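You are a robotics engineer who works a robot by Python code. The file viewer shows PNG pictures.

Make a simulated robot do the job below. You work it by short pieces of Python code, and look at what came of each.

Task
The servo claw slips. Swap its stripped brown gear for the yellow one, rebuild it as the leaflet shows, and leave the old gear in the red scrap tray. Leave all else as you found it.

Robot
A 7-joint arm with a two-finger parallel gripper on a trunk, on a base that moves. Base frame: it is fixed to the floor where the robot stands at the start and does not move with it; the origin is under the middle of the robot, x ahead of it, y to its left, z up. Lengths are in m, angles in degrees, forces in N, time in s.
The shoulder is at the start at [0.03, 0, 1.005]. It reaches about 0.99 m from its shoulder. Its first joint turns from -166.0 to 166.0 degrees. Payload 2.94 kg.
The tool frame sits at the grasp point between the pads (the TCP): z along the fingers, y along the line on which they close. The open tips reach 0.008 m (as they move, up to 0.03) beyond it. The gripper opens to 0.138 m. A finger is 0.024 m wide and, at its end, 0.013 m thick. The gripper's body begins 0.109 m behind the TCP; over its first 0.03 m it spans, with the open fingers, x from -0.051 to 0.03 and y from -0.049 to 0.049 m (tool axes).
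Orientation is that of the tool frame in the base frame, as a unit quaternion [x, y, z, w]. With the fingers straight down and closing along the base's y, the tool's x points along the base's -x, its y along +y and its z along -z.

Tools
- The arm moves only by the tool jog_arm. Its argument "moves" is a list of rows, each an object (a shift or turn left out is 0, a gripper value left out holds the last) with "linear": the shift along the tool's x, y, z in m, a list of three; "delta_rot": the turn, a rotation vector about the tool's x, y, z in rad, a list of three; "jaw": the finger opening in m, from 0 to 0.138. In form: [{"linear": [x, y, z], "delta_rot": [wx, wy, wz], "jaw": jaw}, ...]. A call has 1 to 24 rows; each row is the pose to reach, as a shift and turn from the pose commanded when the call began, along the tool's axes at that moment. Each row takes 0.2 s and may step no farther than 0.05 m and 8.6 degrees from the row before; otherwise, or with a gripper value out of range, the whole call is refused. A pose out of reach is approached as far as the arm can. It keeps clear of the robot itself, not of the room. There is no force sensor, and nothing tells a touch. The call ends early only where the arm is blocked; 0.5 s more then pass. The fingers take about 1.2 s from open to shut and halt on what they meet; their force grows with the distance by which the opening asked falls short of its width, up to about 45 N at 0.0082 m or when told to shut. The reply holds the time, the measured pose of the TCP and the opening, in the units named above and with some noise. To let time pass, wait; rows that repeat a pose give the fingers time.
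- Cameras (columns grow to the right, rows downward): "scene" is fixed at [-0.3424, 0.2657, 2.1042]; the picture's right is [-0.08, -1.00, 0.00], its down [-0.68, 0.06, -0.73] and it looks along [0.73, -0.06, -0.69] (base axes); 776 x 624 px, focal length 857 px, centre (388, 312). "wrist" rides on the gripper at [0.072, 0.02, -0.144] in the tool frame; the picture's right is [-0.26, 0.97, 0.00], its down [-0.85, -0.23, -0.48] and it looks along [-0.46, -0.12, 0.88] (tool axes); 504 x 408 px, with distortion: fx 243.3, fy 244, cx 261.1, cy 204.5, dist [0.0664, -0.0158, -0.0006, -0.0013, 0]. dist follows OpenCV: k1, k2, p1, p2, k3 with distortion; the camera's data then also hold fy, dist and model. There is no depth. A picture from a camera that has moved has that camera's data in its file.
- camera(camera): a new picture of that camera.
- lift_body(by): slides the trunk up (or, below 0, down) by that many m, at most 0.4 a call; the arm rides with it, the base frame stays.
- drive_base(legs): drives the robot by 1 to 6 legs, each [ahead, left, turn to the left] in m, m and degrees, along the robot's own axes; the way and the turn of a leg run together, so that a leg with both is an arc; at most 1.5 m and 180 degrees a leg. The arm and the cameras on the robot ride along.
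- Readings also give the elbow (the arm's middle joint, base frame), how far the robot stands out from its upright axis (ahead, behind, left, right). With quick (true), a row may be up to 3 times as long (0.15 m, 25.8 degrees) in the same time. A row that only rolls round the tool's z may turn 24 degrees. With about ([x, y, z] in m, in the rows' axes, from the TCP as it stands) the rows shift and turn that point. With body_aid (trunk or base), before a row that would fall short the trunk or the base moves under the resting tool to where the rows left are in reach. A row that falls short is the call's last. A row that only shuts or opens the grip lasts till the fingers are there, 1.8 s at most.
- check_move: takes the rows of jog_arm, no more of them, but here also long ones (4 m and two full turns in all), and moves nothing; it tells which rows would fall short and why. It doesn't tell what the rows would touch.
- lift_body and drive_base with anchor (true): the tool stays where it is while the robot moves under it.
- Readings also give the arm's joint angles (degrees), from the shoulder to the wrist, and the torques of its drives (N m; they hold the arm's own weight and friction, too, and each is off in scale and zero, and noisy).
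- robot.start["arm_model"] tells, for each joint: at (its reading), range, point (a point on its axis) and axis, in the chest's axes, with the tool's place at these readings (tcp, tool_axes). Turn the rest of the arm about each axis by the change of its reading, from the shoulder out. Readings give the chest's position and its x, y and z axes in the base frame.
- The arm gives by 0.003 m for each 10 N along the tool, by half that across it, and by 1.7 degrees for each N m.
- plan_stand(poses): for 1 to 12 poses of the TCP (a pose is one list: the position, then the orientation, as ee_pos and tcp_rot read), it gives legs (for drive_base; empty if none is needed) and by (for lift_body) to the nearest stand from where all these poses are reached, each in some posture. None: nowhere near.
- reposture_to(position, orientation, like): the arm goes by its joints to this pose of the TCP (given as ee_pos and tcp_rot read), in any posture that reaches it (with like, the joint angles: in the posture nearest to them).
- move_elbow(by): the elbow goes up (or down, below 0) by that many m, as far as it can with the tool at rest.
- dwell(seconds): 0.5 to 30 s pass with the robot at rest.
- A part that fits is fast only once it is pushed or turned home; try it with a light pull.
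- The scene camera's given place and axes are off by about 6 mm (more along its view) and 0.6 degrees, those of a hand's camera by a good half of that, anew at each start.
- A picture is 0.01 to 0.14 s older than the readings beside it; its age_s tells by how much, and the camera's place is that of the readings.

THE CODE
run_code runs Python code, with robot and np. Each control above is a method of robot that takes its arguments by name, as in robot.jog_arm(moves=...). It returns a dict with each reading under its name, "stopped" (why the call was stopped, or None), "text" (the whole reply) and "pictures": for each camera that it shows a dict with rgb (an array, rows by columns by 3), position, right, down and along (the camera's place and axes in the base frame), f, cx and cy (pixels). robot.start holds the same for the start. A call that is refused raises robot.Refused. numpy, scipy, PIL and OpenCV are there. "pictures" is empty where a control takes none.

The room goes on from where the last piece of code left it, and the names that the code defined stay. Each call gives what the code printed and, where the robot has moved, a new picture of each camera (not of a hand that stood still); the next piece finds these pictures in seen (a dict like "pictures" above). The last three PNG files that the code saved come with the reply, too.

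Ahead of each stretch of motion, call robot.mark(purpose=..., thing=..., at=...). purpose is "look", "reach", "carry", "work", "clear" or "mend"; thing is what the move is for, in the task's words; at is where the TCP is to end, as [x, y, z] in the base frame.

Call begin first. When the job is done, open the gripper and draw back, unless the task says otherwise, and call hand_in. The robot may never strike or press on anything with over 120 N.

Request:
begin()

```text
The code runs in /workdir/runs/start0.
time_s: 0.0
ee_pos: [0.3489, -0.1984, 1.0697]
tcp_rot: [0.0, 1.0, 0.0, 0.0]
width: 0.1376
joint angles: [24.4, -1.6, -7.3, 101.0, -0.2, 80.6, -31.6]
joint torques: [0.32, -9.26, 0.14, -7.42, 0.07, 0.04, -0.11]
elbow: [0.049, -0.0132, 1.3666]
trunk travel left (down, up): [-0.225, 0.229]
robot x, y, heading: [-0.0022, -0.0001, 0.1]
stands out: [0.399, 0.283, 0.283, 0.291]
chest position: [0.0013, 0.0002, 1.0051]
chest axes: [[1.0, 0.0, 0.0], [0.0, 1.0, 0.0], [0.0, 0.0, 1.0]]
at 0 s; pictures: scene, wrist
```

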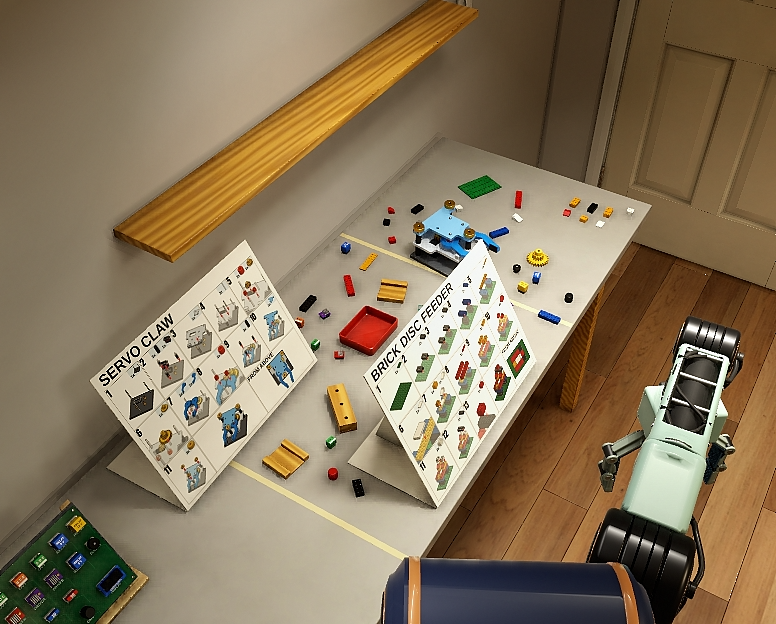

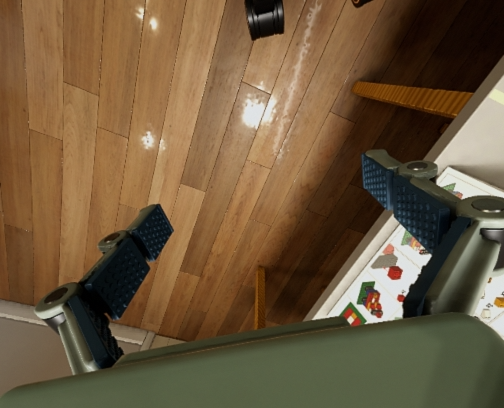

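```python
import numpy as np, cv2, os
from PIL import Image
print(os.getcwd())
print({k:v for k,v in robot.start.items() if k not in('pictures',)})
for c,p in robot.start['pictures'].items():
    print(c,{k:v for k,v in p.items() if k!='rgb'})
def crop(img,box,s,name):
    im=Image.fromarray(img).crop(box); im=im.resize((int(im.width*s),int(im.height*s)),Image.BICUBIC); im.save(name)
sc=robot.start['pictures']['scene']['rgb']
crop(sc,(80,230,330,520),4,'a.png')
crop(sc,(380,160,600,340),5,'b.png')
crop(sc,(240,240,450,510),4,'c.png')
```

```text
/workdir/runs/start0
{'stopped': None, 'text': 'time_s: 0.0\nee_pos: [0.3489, -0.1984, 1.0697]\ntcp_rot: [0.0, 1.0, 0.0, 0.0]\nwidth: 0.1376\njoint angles: [24.4, -1.6, -7.3, 101.0, -0.2, 80.6, -31.6]\njoint torques: [0.32, -9.26, 0.14, -7.42, 0.07, 0.04, -0.11]\nelbow: [0.049, -0.0132, 1.3666]\ntrunk travel left (down, up): [-0.225, 0.229]\nrobot x, y, heading: [-0.0022, -0.0001, 0.1]\nstands out: [0.399, 0.283, 0.283, 0.291]\nchest position: [0.0013, 0.0002, 1.0051]\nchest axes: [[1.0, 0.0, 0.0], [0.0, 1.0, 0.0], [0.0, 0.0, 1.0]]', 'time_s': 0.0, 'ee_pos': [0.3489, -0.1984, 1.0697], 'tcp_rot': [0.0, 1.0, 0.0, 0.0], 'width': 0.1376, 'joint angles': [24.4, -1.6, -7.3, 101.0, -0.2, 80.6, -31.6], 'joint torques': [0.32, -9.26, 0.14, -7.42, 0.07, 0.04, -0.11], 'elbow': [0.049, -0.0132, 1.3666], 'trunk travel left (down, up)': [-0.225, 0.229], 'robot x, y, heading': [-0.0022, -0.0001, 0.1], 'stands out': [0.399, 0.283, 0.283, 0.291], 'chest position': [0.0013, 0.0002, 1.0051], 'chest axes': [[1.0, 0.0, 0.0], [0.0, 1.0, 0.0], [0.0, 0.0, 1.0]], 'arm_model': {'at': [24.37, -1.64, -7.31, 101.03, -0.23, 80.59, -31.64], 'range': [[-164.0, 164.0], [-84.0, 118.0], [-147.0, 147.0], [2.0, 147.0], [-164.0, 164.0], [-115.0, 115.0], [-172.0, 172.0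]], 'point': [[0.03, 0.0, -0.14], [0.03, 0.0, 0.0], [0.0272, 0.0013, 0.108], [0.0497, -0.0137, 0.3608], [0.1485, -0.0747, 0.3763], [0.3484, -0.1979, 0.3373], [0.3484, -0.1979, 0.2673]], 'axis': [[0.0, 0.0, -1.0], [0.4126, 0.9109, 0.0], [-0.026, 0.0118, 0.9996], [0.5251, 0.851, 0.0036], [0.8399, -0.5175, -0.1635], [0.5245, 0.8514, -0.0003], [-0.0001, -0.0003, -1.0]], 'slides': [False, False, False, False, False, False, False], 'tcp': [0.3484, -0.198, 0.0653], 'tool_axes': [[-1.0, -0.0001, 0.0001], [-0.0001, 1.0, -0.0003], [-0.0001, -0.0003, -1.0]]}}
scene {'position': array([-0.3424,  0.2657,  2.1042]), 'right': array([-0.0815, -0.9967,  0.    ]), 'down': array([-0.683 ,  0.0559, -0.7283]), 'along': array([ 0.7258, -0.0594, -0.6853]), 'f': 857.2, 'cx': 388.0, 'cy': 312.0, 'age_s': 0.037}
wrist {'position': array([ 0.2747, -0.1774,  1.2137]), 'right': array([ 0.2612,  0.9653, -0.0016]), 'down': array([ 0.8496, -0.2291,  0.475 ]), 'along': array([ 0.4581, -0.1254, -0.88  ]), 'f': 243.3, 'cx': 261.1, 'cy': 204.5, 'fy': 244.0, 'dist': array([ 0.0664, -0.0158, -0.0006, -0.0013,  0.    ]), 'model': 'radial', 'age_s': 0.039}
at 0 s; pictures: a.png, b.png, c.png
```

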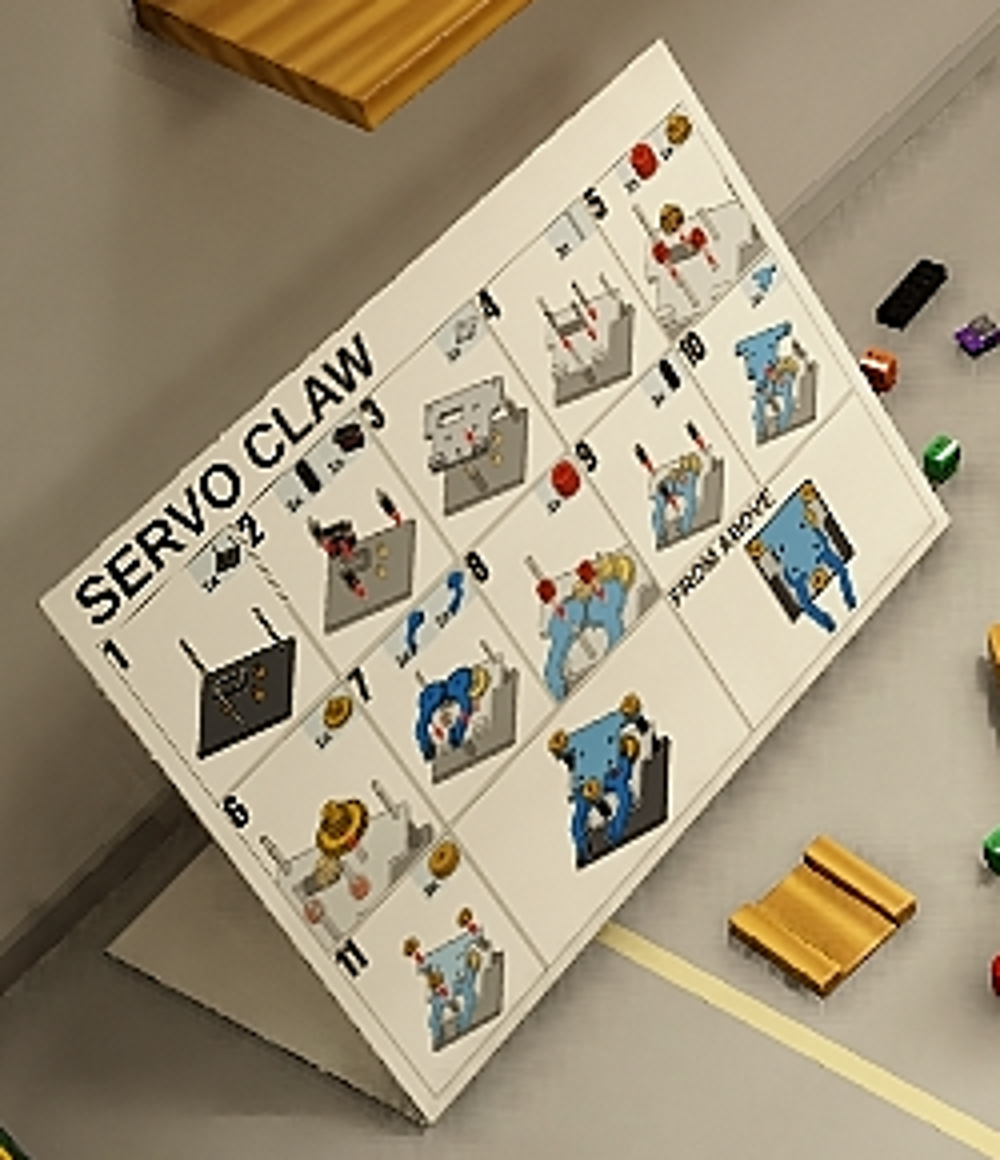

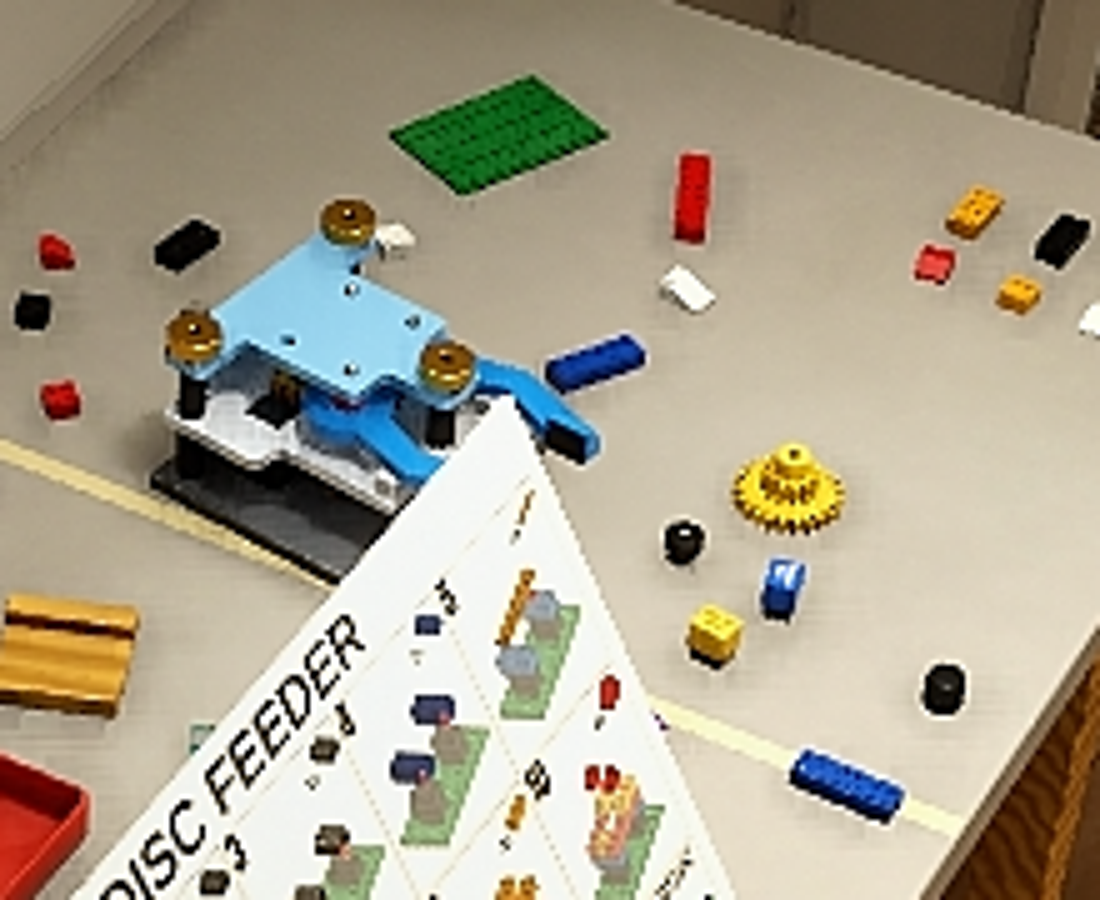

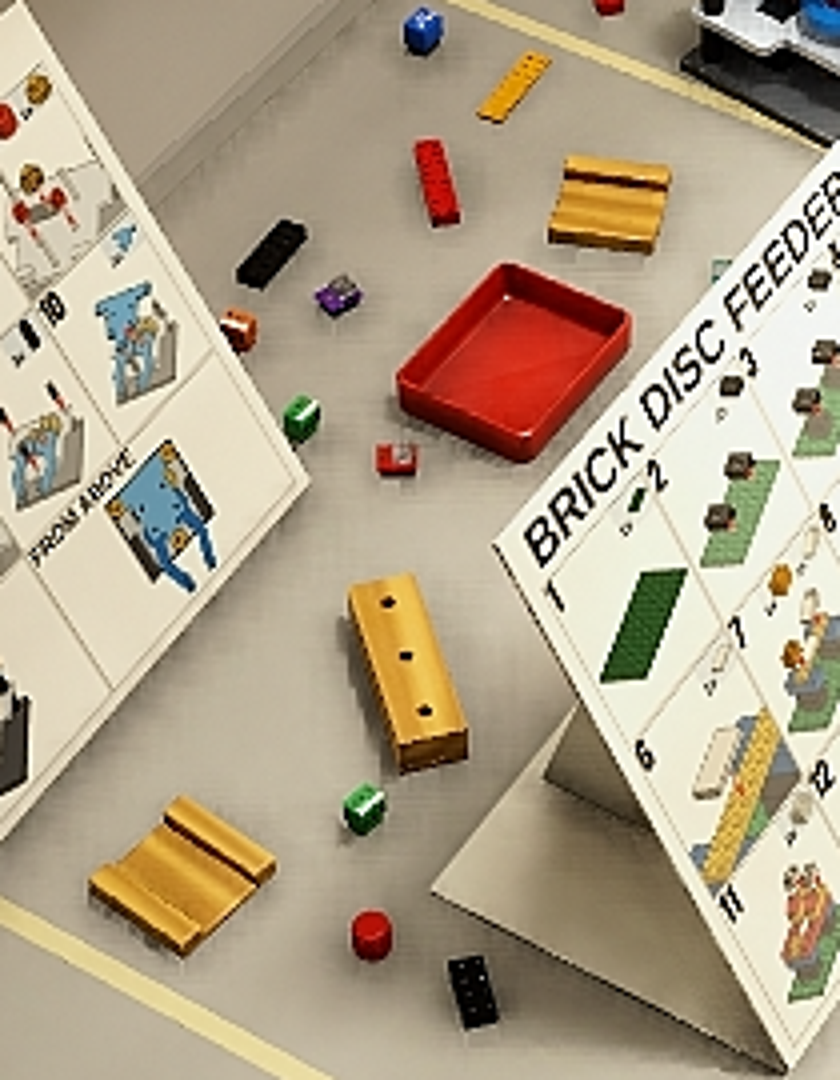

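```python
from scipy.spatial.transform import Rotation as Rot
def ray(p,uv):
    u,v=uv
    if 'dist' in p and p.get('dist') is not None:
        K=np.array([[p['f'],0,p['cx']],[0,p.get('fy',p['f']),p['cy']],[0,0,1]])
        xy=cv2.undistortPointsIter(np.array([[[u,v]]],float),K,np.array(p['dist']),None,None,(3,50,1e-9))[0,0]
    else: xy=((u-p['cx'])/p['f'],(v-p['cy'])/p['f'])
    d=np.array(p['right'])*xy[0]+np.array(p['down'])*xy[1]+np.array(p['along'])
    return np.array(p['position']),d/np.linalg.norm(d)
def onz(p,uv,z):
    o,d=ray(p,uv); return o+d*(z-o[2])/d[2]
def proj(p,X):
    X=np.atleast_2d(np.array(X,float))-p['position']
    c=np.stack([X@p['right'],X@p['down'],X@p['along']],1)
    x=c[:,0]/c[:,2];y=c[:,1]/c[:,2]
    if p.get('dist') is not None:
        k1,k2,p1,p2,k3=p['dist'];r2=x*x+y*y;g=1+k1*r2+k2*r2*r2+k3*r2**3
        x,y=x*g+2*p1*x*y+p2*(r2+2*x*x),y*g+p1*(r2+2*y*y)+2*p2*x*y
    r=np.stack([p['f']*x+p['cx'],p.get('fy',p['f'])*y+p['cy']],1)
    return r[0] if len(r)==1 else r
def tri(*obs):
    A=np.zeros((3,3));b=np.zeros(3);R=[]
    for p,uv in obs:
        o,d=ray(p,uv);M=np.eye(3)-np.outer(d,d);A+=M;b+=M@o;R.append((o,M))
    X=np.linalg.solve(A,b)
    return X,[round(float(np.linalg.norm(M@(X-o)))*1000,2) for o,M in R]
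S0=robot.start['pictures']['scene'];W0=robot.start['pictures']['wrist']
np.set_printoptions(precision=4,suppress=True,linewidth=160)
print(tri((S0,(537,362)),(W0,(448,166))))
print(tri((S0,(572,326)),(W0,(489,92))))
print(tri((S0,(565,410)),(W0,(353,88))))
# averaged scene
ims=[robot.camera(camera='scene')['pictures']['scene']['rgb'].astype(float) for i in range(8)]
print([np.abs(i-ims[0]).mean() for i in ims])
av=np.mean(ims,0).astype(np.uint8)
crop(W0['rgb'],(300,0,504,340),4,'a.png')
crop(av,(380,160,660,340),5,'b.png')
```

```text
(array([ 0.4297, -0.0521,  1.1271]), [99.87, 99.87])
(array([ 0.3702, -0.0977,  1.242 ]), [118.59, 118.59])
(array([ 0.3408, -0.0978,  1.176 ]), [86.76, 86.76])
[np.float64(0.0), np.float64(0.7884615384615384), np.float64(0.7888435930478456), np.float64(0.7893529991629219), np.float64(0.7884105978500309), np.float64(0.7882281753899022), np.float64(0.7880195942373778), np.float64(0.7884374449290686)]
at 0 s; pictures: a.png, b.png
```

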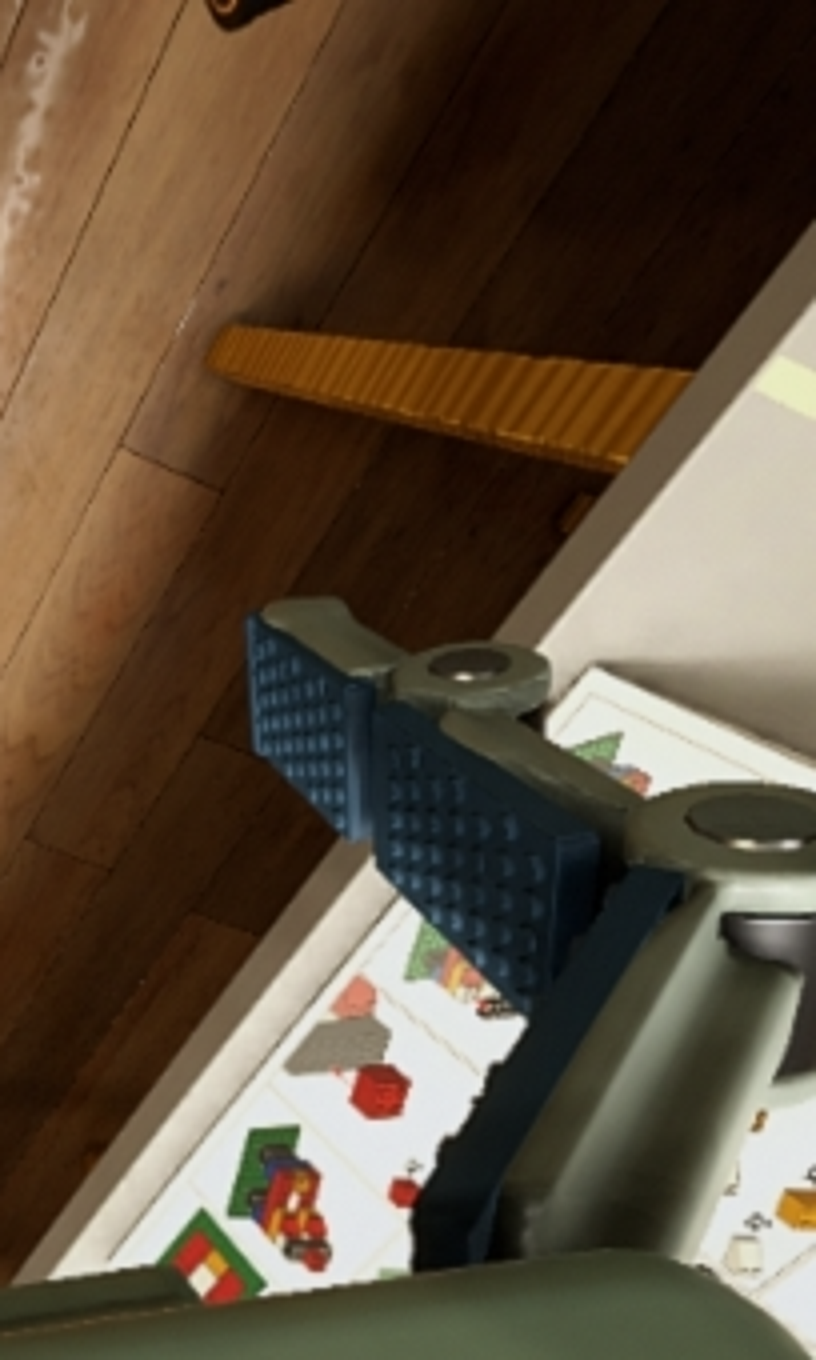

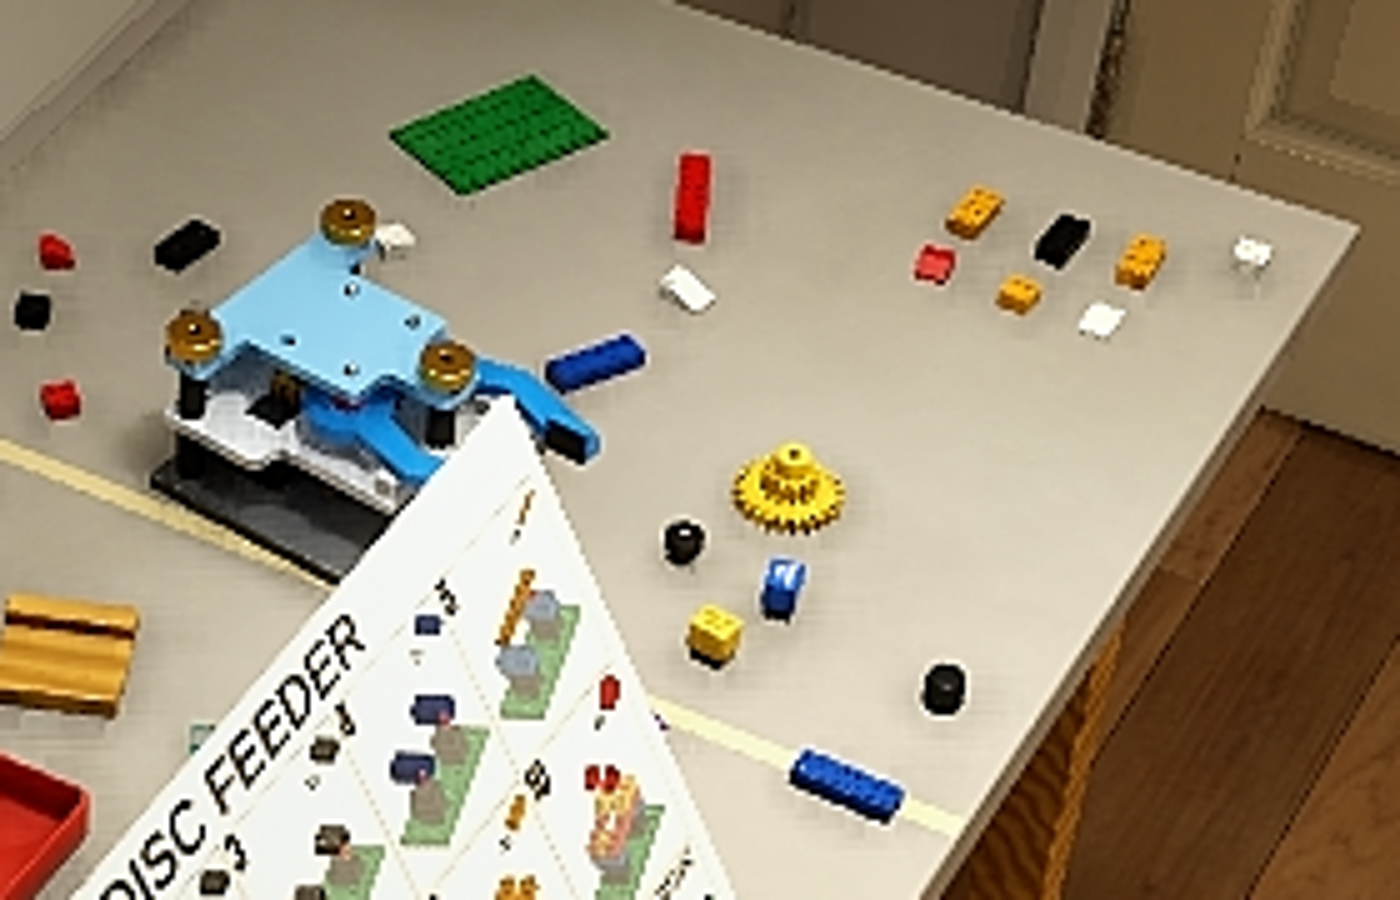

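```python
print(tri((S0,(437,507)),(W0,(449,166))))
print(tri((S0,(418,562)),(W0,(489,93))))
for z in (0.75,):
  for n,uv in dict(cornerFR=(651,205),cornerFL=(441,135),edge=(420,556),edge2=(573,326),clawbaseL=(410,257),gear=(538,259),tray=(368,333),v1=(392,292),v2=(286,459),block=(342,412),L2a=(437,507),L2b=(537,362),L2back=(349,468),L1a=(187,511),L1b=(317,360),L1back=(107,467),back=(342,235)).items():
    print(n,onz(S0,uv,z))
print(onz(S0,(566,410),0), onz(W0,(353,88),0),onz(W0,(260,266),0))
```

```text
(array([0.5164, 0.1056, 0.7945]), [10.01, 10.01])
(array([0.4081, 0.1497, 0.7977]), [10.57, 10.57])
cornerFR [ 1.4485 -0.5822  0.75  ]
cornerFL [ 1.8393 -0.0699  0.75  ]
edge [0.4592 0.1433 0.75  ]
edge2 [ 1.0115 -0.2657  0.75  ]
clawbaseL [1.2853 0.0779 0.75  ]
gear [ 1.2519 -0.2361  0.75  ]
tray [1.0269 0.1987 0.75  ]
v1 [1.1598 0.1333 0.75  ]
v2 [0.6912 0.3807 0.75  ]
block [0.8012 0.2668 0.75  ]
L2a [0.5579 0.1007 0.75  ]
L2b [ 0.9076 -0.1611  0.75  ]
L2back [0.6597 0.2593 0.75  ]
L1a [0.587  0.5626 0.75  ]
L1b [0.9525 0.3147 0.75  ]
L1back [0.7002 0.7256 0.75  ]
back [1.3868 0.2418 0.75  ]
[ 1.3846 -0.4461  0.    ] [0.4484 0.1959 0.    ] [ 1.3442 -0.4761  0.    ]
at 0 s; pictures: none, as the robot has not moved
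```

```python
ims=[robot.camera(camera='scene')['pictures']['scene']['rgb'].astype(float) for i in range(8)]
av=np.mean(ims,0).astype(np.uint8)
src=np.float32([[89.7,380],[245.5,239.3],[317.5,360],[187,511.5]])
Wd,Hd=1680,1188
H=cv2.getPerspectiveTransform(src,np.float32([[0,0],[Wd,0],[Wd,Hd],[0,Hd]]))
Image.fromarray(cv2.warpPerspective(av,H,(Wd,Hd),flags=cv2.INTER_CUBIC)).save('a.png')
z=0.79
for n,uv in dict(cornerFR=(651,205),cornerFL=(441,135),edge=(420,556),edge2=(573,326),clawbaseL=(410,257),gear=(538,259),tray=(368,333),v1=(392,292),v2=(286,459),block=(342,412),L2a=(437,507),L2b=(537,362),L2back=(349,468),L1a=(187,511),L1b=(317,360),L1back=(107,467),back=(342,235)).items():
    print(n,onz(S0,uv,z))
# leaflet poses by PnP-like reasoning: top corners lie in vertical plane through the bottom corner, normal along the bottom edge
def topc(a,b,uva,uvb):
    A=onz(S0,a,z);B=onz(S0,b,z);e=(B-A)/np.linalg.norm(B-A);r=[]
    for P,uv in((A,uva),(B,uvb)):
        o,d=ray(S0,uv);r.append(o+d*((P-o)@e)/(d@e))
    print(A,B,r,np.linalg.norm(B-A),np.linalg.norm(r[0]-A),np.linalg.norm(r[1]-B),np.degrees(np.arctan2(e[1],e[0])))
topc((187,511.5),(317.5,360),(89.7,380),(245.5,239.3))
topc((437,507),(537,362),(364,376),(482,239))
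```

```text
cornerFR [ 1.3956 -0.5572  0.79  ]
cornerFL [ 1.7749 -0.06    0.79  ]
edge [0.4355 0.1469 0.79  ]
edge2 [ 0.9715 -0.25    0.79  ]
clawbaseL [1.2372 0.0834 0.79  ]
gear [ 1.2048 -0.2213  0.79  ]
tray [0.9864 0.2007 0.79  ]
v1 [1.1154 0.1372 0.79  ]
v2 [0.6606 0.3773 0.79  ]
block [0.7675 0.2667 0.79  ]
L2a [0.5313 0.1056 0.79  ]
L2b [ 0.8707 -0.1485  0.79  ]
L2back [0.6301 0.2595 0.79  ]
L1a [0.5595 0.5538 0.79  ]
L1b [0.9143 0.3133 0.79  ]
L1back [0.6694 0.712  0.79  ]
back [1.3357 0.2425 0.79  ]
[0.5585 0.5537 0.79  ] [0.9142 0.3122 0.79  ] [array([0.6415, 0.6759, 1.0598]), array([0.9986, 0.4365, 1.0555])] 0.4299468587329617 0.30759342011784957 0.3050127674386087 -34.168469419498386
[0.5313 0.1056 0.79  ] [ 0.8707 -0.1485  0.79  ] [array([0.6221, 0.2268, 1.0506]), array([ 0.9622, -0.0263,  1.055 ])] 0.4239698522112787 0.301346960573674 0.30585983880959283 -36.82839534619369
at 0 s; pictures: a.png
```

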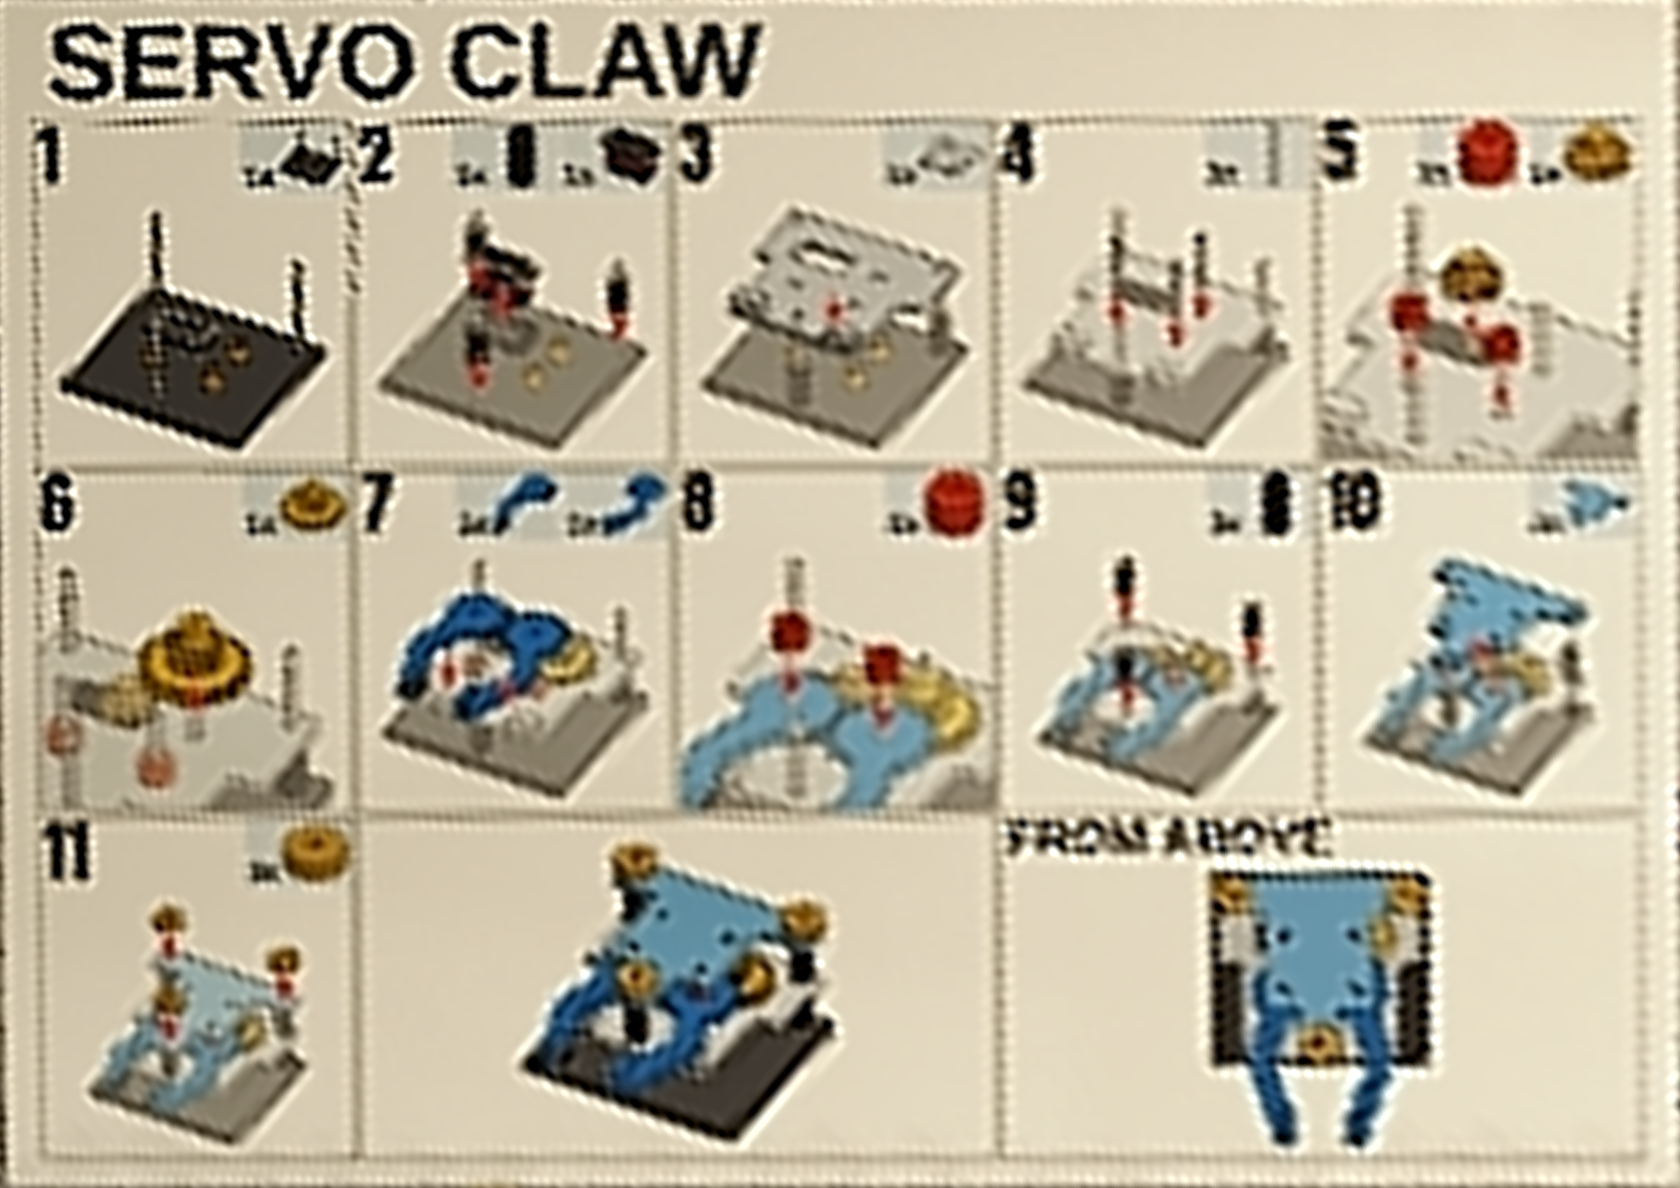

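```python
zT=0.80
E0=onz(S0,(420,556),zT);E1=onz(S0,(651,205),zT)
eu=(E1-E0)/np.linalg.norm(E1-E0);ev=np.array([-eu[1],eu[0],0])
print(E0,eu,np.degrees(np.arctan2(ev[1],ev[0])))
def uv_(P): P=np.array(P,float);return np.array([(P-E0)@eu,(P-E0)@ev,P[2]])
def xy_(u,v,z): P=E0+eu*u+ev*v;P[2]=z;return P
print('back',uv_(onz(S0,(441,135),zT)),uv_(onz(S0,(107,467),zT)))
def onv(p,uv,v):
    o,d=ray(p,uv);return o+d*((E0+ev*v-o)@ev)/(d@ev)
for v in (0.63,0.68):
    a=onv(S0,(113,232),v);print('shelf back',uv_(a),'front',uv_(onz(S0,(171,256),a[2])),uv_(onz(S0,(478,10),a[2])))
for n,uv in dict(n1=(419,226),n2=(449.5,203),n3=(469.5,232)).items(): print(n,uv_(onz(S0,uv,zT+0.075)))
print('wheel',onz(W0,(265,20),0.05),onz(W0,(360,2),0.05))
print('robot',uv_([0,0,0]))
Image.fromarray(av).resize((1552,1248),Image.BICUBIC).save('a.png')
```

```text
[0.4296 0.1478 0.8   ] [ 0.8064 -0.5914  0.    ] 53.74525770145738
back [1.1933 0.6205 0.8   ] [-0.1444  0.5895  0.8   ]
shelf back [0.0381 0.63   1.2147] front [0.0414 0.5039 1.2147] [1.1357 0.5064 1.2147]
shelf back [0.0749 0.68   1.1699] front [0.0784 0.5475 1.1699] [1.2279 0.5502 1.1699]
n1 [0.709  0.4146 0.875 ]
n2 [0.8263 0.3973 0.875 ]
n3 [0.7507 0.3032 0.875 ]
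wheel [ 0.1231 -0.1224  0.05  ] [0.1676 0.2241 0.05  ]
robot [-0.259  -0.3732  0.    ]
at 0 s; pictures: a.png
```

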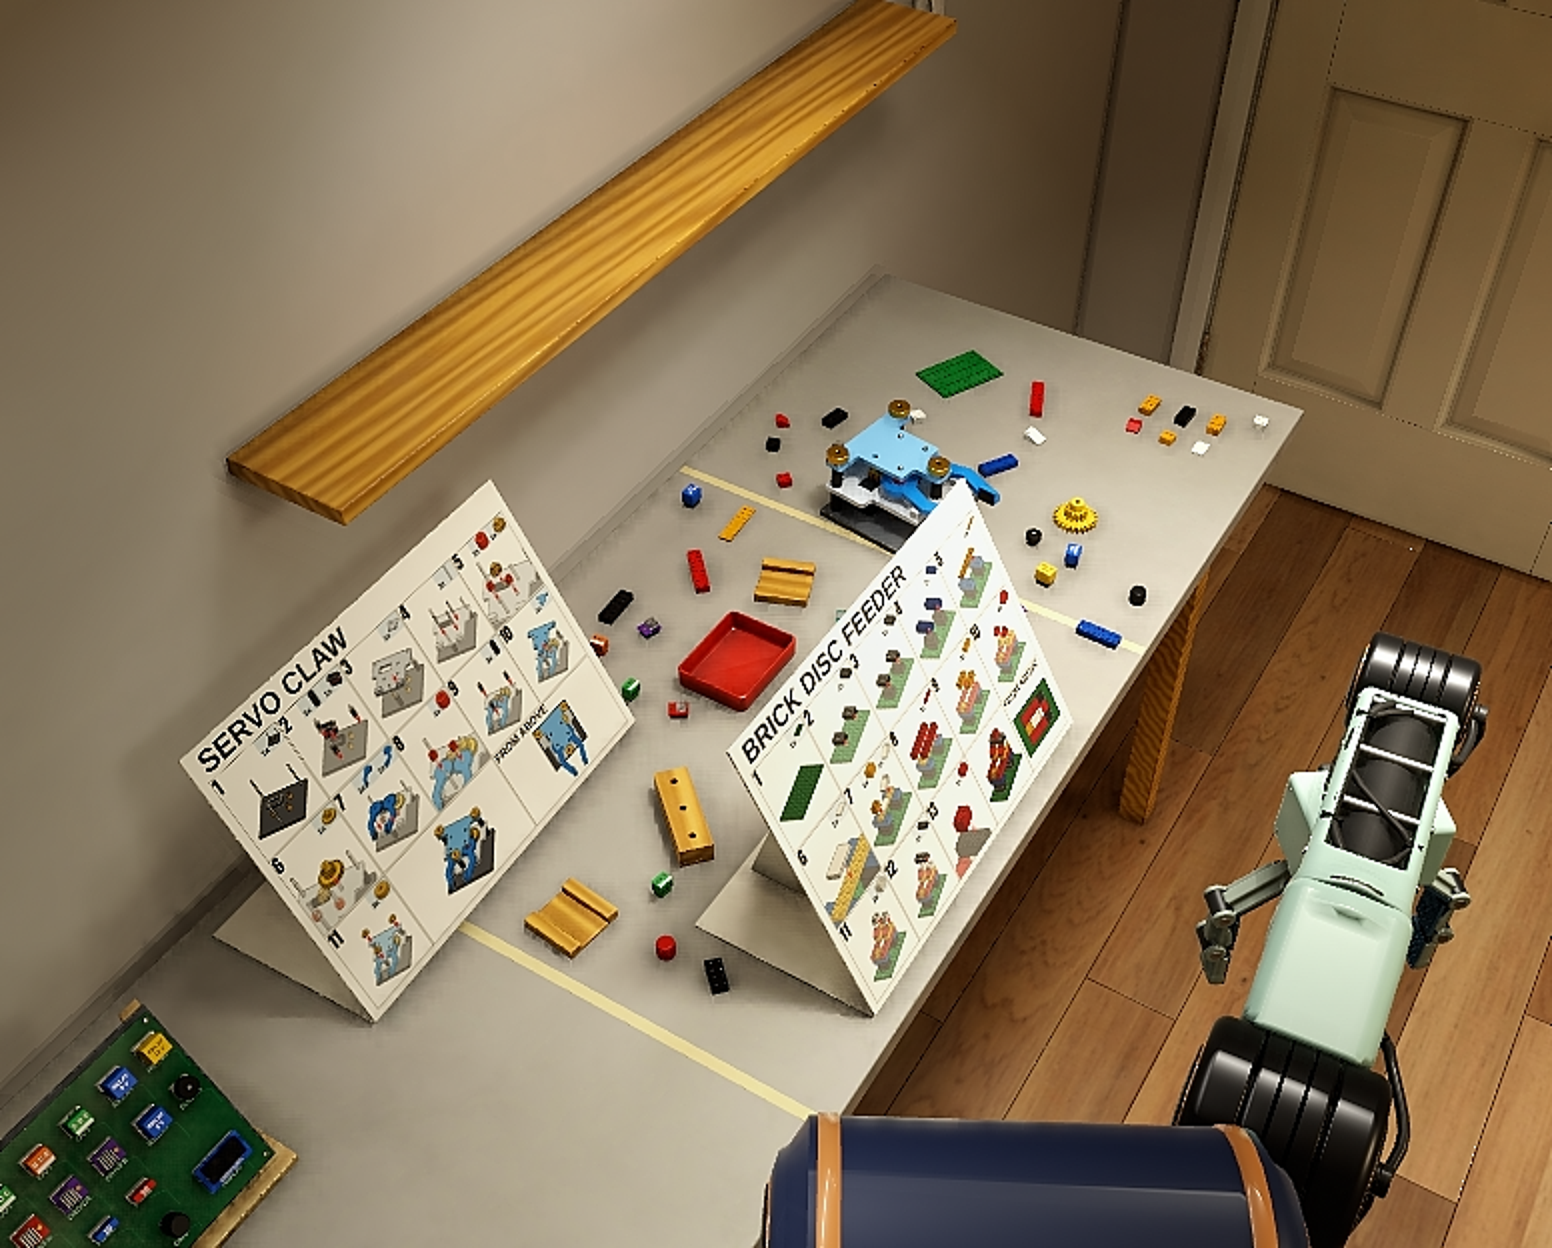

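```python
def leg_to(cur,tgt):
    x,y,h=cur;X,Y,Hh=tgt;th=np.radians(Hh-h)
    d=Rot.from_euler('z',-h,degrees=True).apply([X-x,Y-y,0])
    b=Rot.from_euler('z',-th/2).apply(d)/(np.sinc(th/2/np.pi))
    return [float(b[0]),float(b[1]),float(Hh-h)]
T=xy_(0.72,-0.34,0)
leg=leg_to(robot.start['robot x, y, heading'],(T[0],T[1],53.75));print(T,leg)
tcp_end=T+Rot.from_euler('z',53.75,degrees=True).apply([0.349,-0.198,1.07])
robot.mark(purpose='reach',thing='servo claw',at=tcp_end.tolist())
r=robot.drive_base(legs=[leg]);print(r['text']);last=r
print(uv_(r['robot x, y, heading'][:2]+[0]))
```

```text
[ 0.8091 -0.5522  0.    ] [0.49111437502373256, -0.8918303779418245, 53.65]
time_s: 8.2
ee_pos: [1.1639, -0.3969, 1.0692]
tcp_rot: [-0.453, 0.891, 0.0, 0.0]
width: 0.1376
joint angles: [24.4, -1.6, -7.3, 101.0, -0.2, 80.6, -31.6]
joint torques: [0.38, -9.43, 0.09, -7.3, 0.04, -0.05, -0.09]
elbow: [0.8397, -0.531, 1.3674]
trunk travel left (down, up): [-0.225, 0.229]
robot x, y, heading: [0.7991, -0.5641, 53.8]
stands out: [0.399, 0.283, 0.283, 0.291]
chest position: [0.7987, -0.5631, 1.0051]
chest axes: [[0.589, 0.8081, 0.0002], [-0.8081, 0.589, -0.0001], [-0.0002, -0.0001, 1.0]]
cut short: leg 1
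[ 0.719  -0.3555  0.    ]
at 8 s; pictures: scene, wrist
```

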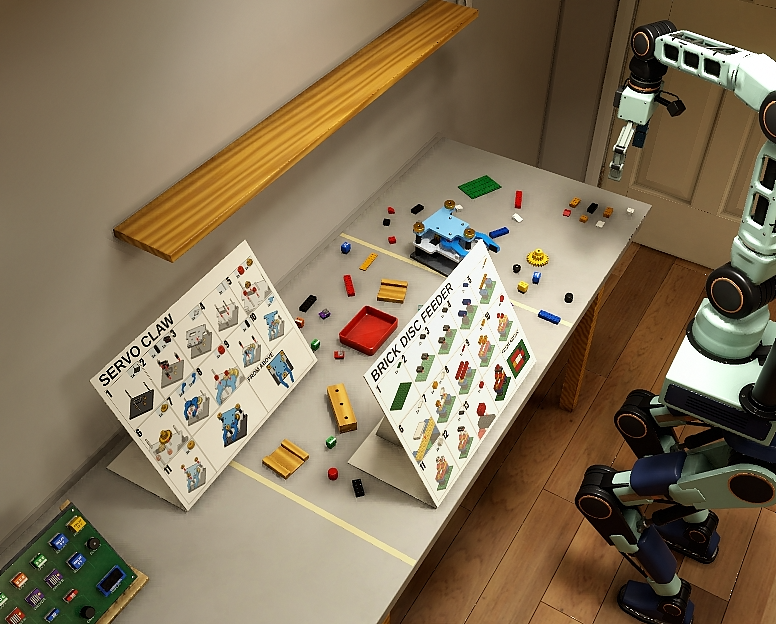

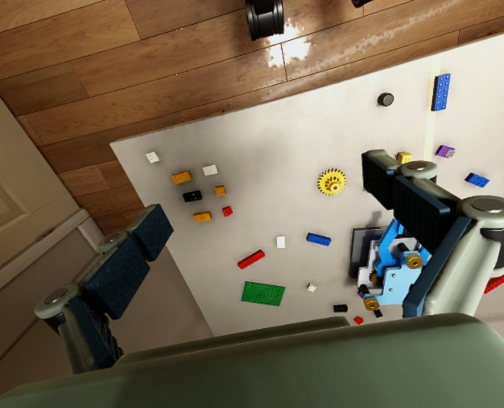

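```python
def grab(cam,n=6):
    ps=[robot.camera(camera=cam) for i in range(n)]
    global lastr; lastr=ps[-1]
    ps=[p['pictures'][cam] for p in ps]
    q=dict(ps[-1]);q['rgbf']=np.mean([p['rgb'].astype(float) for p in ps],0);q['rgb']=q['rgbf'].round().astype(np.uint8)
    for k in('position','right','down','along'): q[k]=np.mean([p[k] for p in ps],0)
    q['possd']=np.std([p['position'] for p in ps],0)
    return q
W1=grab('wrist');S1=grab('scene');print(W1['possd'],lastr['text'])
def zoom(p,box,s,name,grid=10,pts=None,gamma=1.0):
    from PIL import ImageDraw
    img=p['rgb'] if isinstance(p,dict) else p
    if gamma!=1: img=(255*(img/255.)**gamma).astype(np.uint8)
    im=Image.fromarray(img).crop(box); im=im.resize((int(im.width*s),int(im.height*s)),Image.BICUBIC)
    d=ImageDraw.Draw(im)
    if grid:
        for x in range(-(-box[0]//grid)*grid,box[2],grid):
            X=(x-box[0]+.5)*s;d.line([(X,0),(X,7)],fill=(255,0,255));d.text((X+2,7),str(x),fill=(255,0,255))
        for y in range(-(-box[1]//grid)*grid,box[3],grid):
            Y=(y-box[1]+.5)*s;d.line([(0,Y),(7,Y)],fill=(255,0,255));d.text((9,Y-5),str(y),fill=(255,0,255))
    if pts is not None:
        for q in np.atleast_2d(pts):
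            X=(q[0]-box[0]+.5)*s;Y=(q[1]-box[1]+.5)*s;d.ellipse([X-1.5,Y-1.5,X+1.5,Y+1.5],fill=(0,255,0))
    im.save(name)
zoom(W1,(90,40,504,340),3.5,'a.png',20)
zoom(S1,(540,240,776,624),3,'b.png',20)
```

```text
[0. 0. 0.] taken
at 8 s; pictures: a.png, b.png
```

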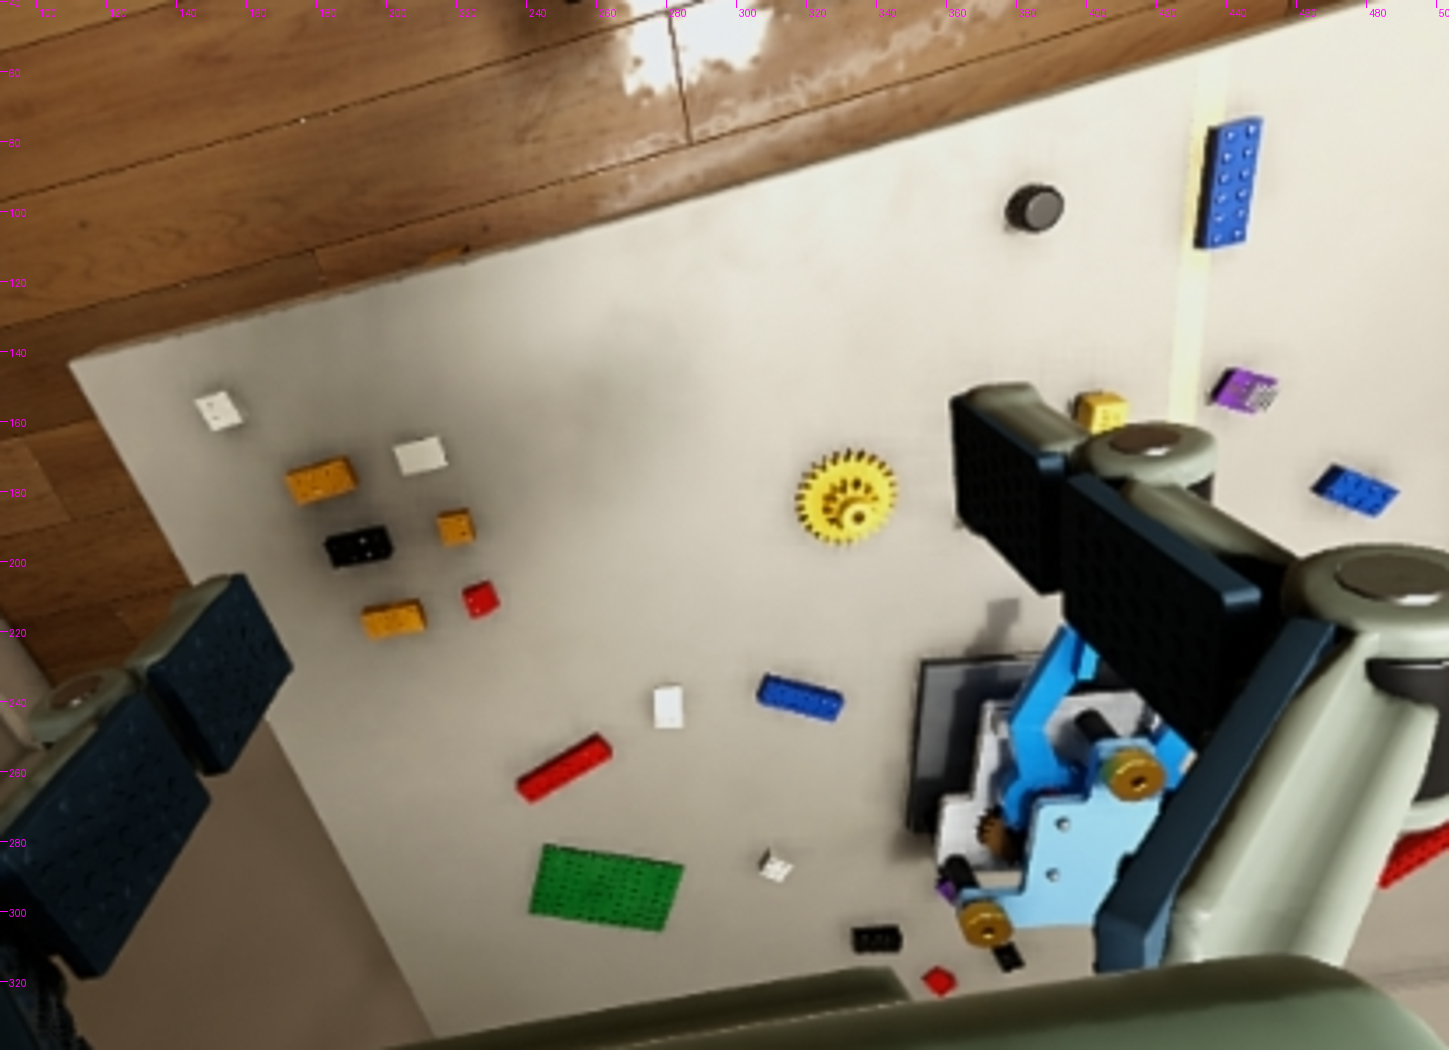

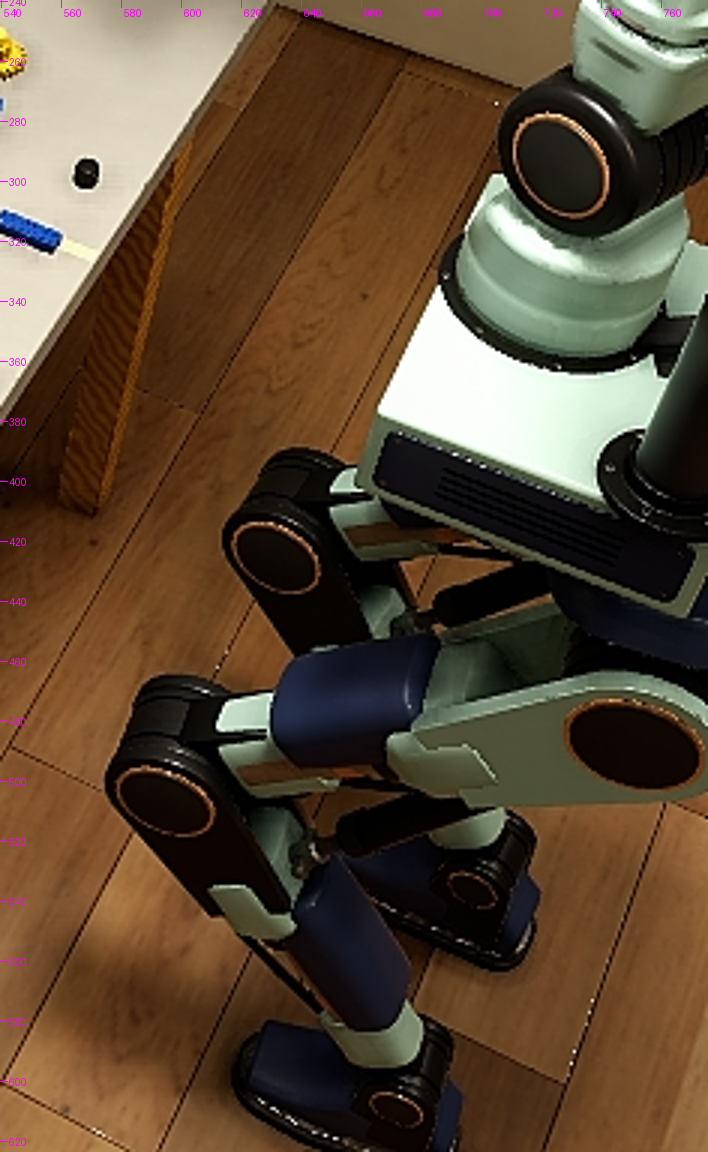

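```python
M=dict(corner=((651,205),(109,142.5)),tape=((571.5,325),(436,55)),geartop=((538.5,250.3),(334.5,187)),n3=((469.2,231.5),(414.5,262.5)),n2=((449.3,202.5),(372,305)),
 g1=((457.8,186.5),(284.5,286.5)),g2=((486,174.7),(240.5,300)),g3=((501.3,186.3),(245,280.5)),blk=((568.5,295),(386.5,99)),ax1=((462,224),(393.5,275)),ax2=((450,217.5),(390.5,289.3)))
for k,(a,b) in M.items():
    X,e=tri((S1,a),(W1,b));print(k,X,uv_(X),e)
print(uv_(onz(S1,(666,377),0.86)),uv_(onz(S1,(577,495),0.42)))
```

```text
corner [ 1.3342 -0.5478  0.8322] [ 1.1409 -0.026   0.8322] [17.86, 17.86]
tape [ 0.9475 -0.2516  0.8078] [ 0.6539 -0.0158  0.8078] [14.21, 14.21]
geartop [ 1.1712 -0.2225  0.8299] [0.817  0.14   0.8299] [16.03, 16.03]
n3 [ 1.174  -0.0503  0.8935] [0.7174 0.2805 0.8935] [13.1, 13.1]
n2 [ 1.2905 -0.0188  0.8907] [0.7927 0.3748 0.8907] [13.2, 13.2]
g1 [ 1.466  -0.0801  0.7858] [0.9705 0.4292 0.7858] [36.13, 36.13]
g2 [ 1.5496 -0.1578  0.7849] [1.0839 0.4159 0.7849] [14.28, 14.28]
g3 [ 1.4869 -0.1896  0.7882] [1.0521 0.3532 0.7882] [15.66, 15.66]
blk [ 1.0267 -0.2631  0.8209] [0.7245 0.0218 0.8209] [15.95, 15.95]
ax1 [ 1.2179 -0.0403  0.8818] [0.747  0.3146 0.8818] [12.96, 12.96]
ax2 [ 1.2443 -0.0152  0.8819] [0.7534 0.3504 0.8819] [12.95, 12.95]
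[ 0.5611 -0.2307  0.86  ] [ 0.5322 -0.1273  0.42  ]
at 8 s; pictures: none, as the robot has not moved
```

```python
from scipy.optimize import least_squares
def adj(p,w,t):
    R=Rot.from_rotvec(w);q=dict(p)
    for k in('right','down','along'):q[k]=R.apply(p[k])
    q['position']=p['position']+t;return q
M.pop('g1',None)
obs=[(a,W1,b) for a,b in M.values()]+[((437,507),W0,(449,166)),((413,561),W0,(491,94))]
def res(x):
    S=adj(S1,x[:3],x[3:6]);r=[]
    for a,W,b in obs:
        X,_=tri((S,a),(W,b));r+=list((proj(S,X)-a)/1.0)+list((proj(W,X)-b)/1.5)
    for k in (0,1,-1): r.append((tri((S,obs[k][0]),(obs[k][1],obs[k][2]))[0][2]-x[6])/0.002)
    return np.r_[r,x[:3]/0.008,x[3:6]/0.006]
f=least_squares(res,np.r_[np.zeros(6),0.8]);print(f.x,np.degrees(f.x[:3]),f.cost)
SA=adj(S1,f.x[:3],f.x[3:6])
for k,(a,b) in M.items():
    X,e=tri((SA,a),(W1,b));print(k,X,uv_(X),e)
for z in (0.79,0.8,0.81,0.82):
    g=[onz(W1,q,z) for q in[(284.5,286.5),(279,305.3),(240.5,300),(245,280.5)]]
    b=[onz(W1,q,z+.008) for q in [(440.2,107.7),(441.2,78)]]
    print(z,[round(np.linalg.norm(g[i]-g[i-1])*1000,1) for i in range(4)],np.linalg.norm(b[0]-b[1]))
zoom(S1,(590,10,710,200),6,'a.png',10,pts=[proj(S1,last['ee_pos']),proj(SA,last['ee_pos']),proj(SA,W1['position'])])
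zoom(W1,(420,65,460,120),15,'b.png',5)
```

```text
[-0.0059  0.0076 -0.0101 -0.0062 -0.0013  0.0007  0.8004] [-0.3394  0.4366 -0.5811] 3.3635036947161208
corner [ 1.347  -0.5735  0.8005] [ 1.1664 -0.0391  0.8005] [1.25, 1.25]
tape [ 0.9379 -0.2624  0.8003] [ 0.6525 -0.0302  0.8003] [1.06, 1.06]
geartop [ 1.161  -0.2362  0.8281] [0.8169 0.1229 0.8281] [0.04, 0.04]
n3 [ 1.1637 -0.0677  0.8937] [0.7195 0.2604 0.8937] [0.92, 0.92]
n2 [ 1.276  -0.0387  0.8934] [0.7929 0.3502 0.8934] [0.04, 0.04]
g2 [ 1.5172 -0.1774  0.7985] [1.0694 0.381  0.7985] [0.17, 0.17]
g3 [ 1.459  -0.2077  0.7998] [1.0404 0.3222 0.7998] [0.77, 0.77]
blk [ 1.0178 -0.2746  0.8141] [0.7241 0.0072 0.8141] [0.21, 0.21]
ax1 [ 1.2062 -0.0585  0.883 ] [0.7483 0.293  0.883 ] [0.95, 0.95]
ax2 [ 1.2318 -0.0343  0.8836] [0.7546 0.3276 0.8836] [0.65, 0.65]
0.79 [np.float64(96.4), np.float64(65.6), np.float64(98.2), np.float64(66.4)] 0.04265459518237303
0.8 [np.float64(94.1), np.float64(64.1), np.float64(95.9), np.float64(64.9)] 0.041631703211572745
0.81 [np.float64(91.9), np.float64(62.5), np.float64(93.6), np.float64(63.3)] 0.040608811240772515
0.82 [np.float64(89.6), np.float64(61.0), np.float64(91.3), np.float64(61.8)] 0.039585919269972146
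at 8 s; pictures: a.png, b.png
```

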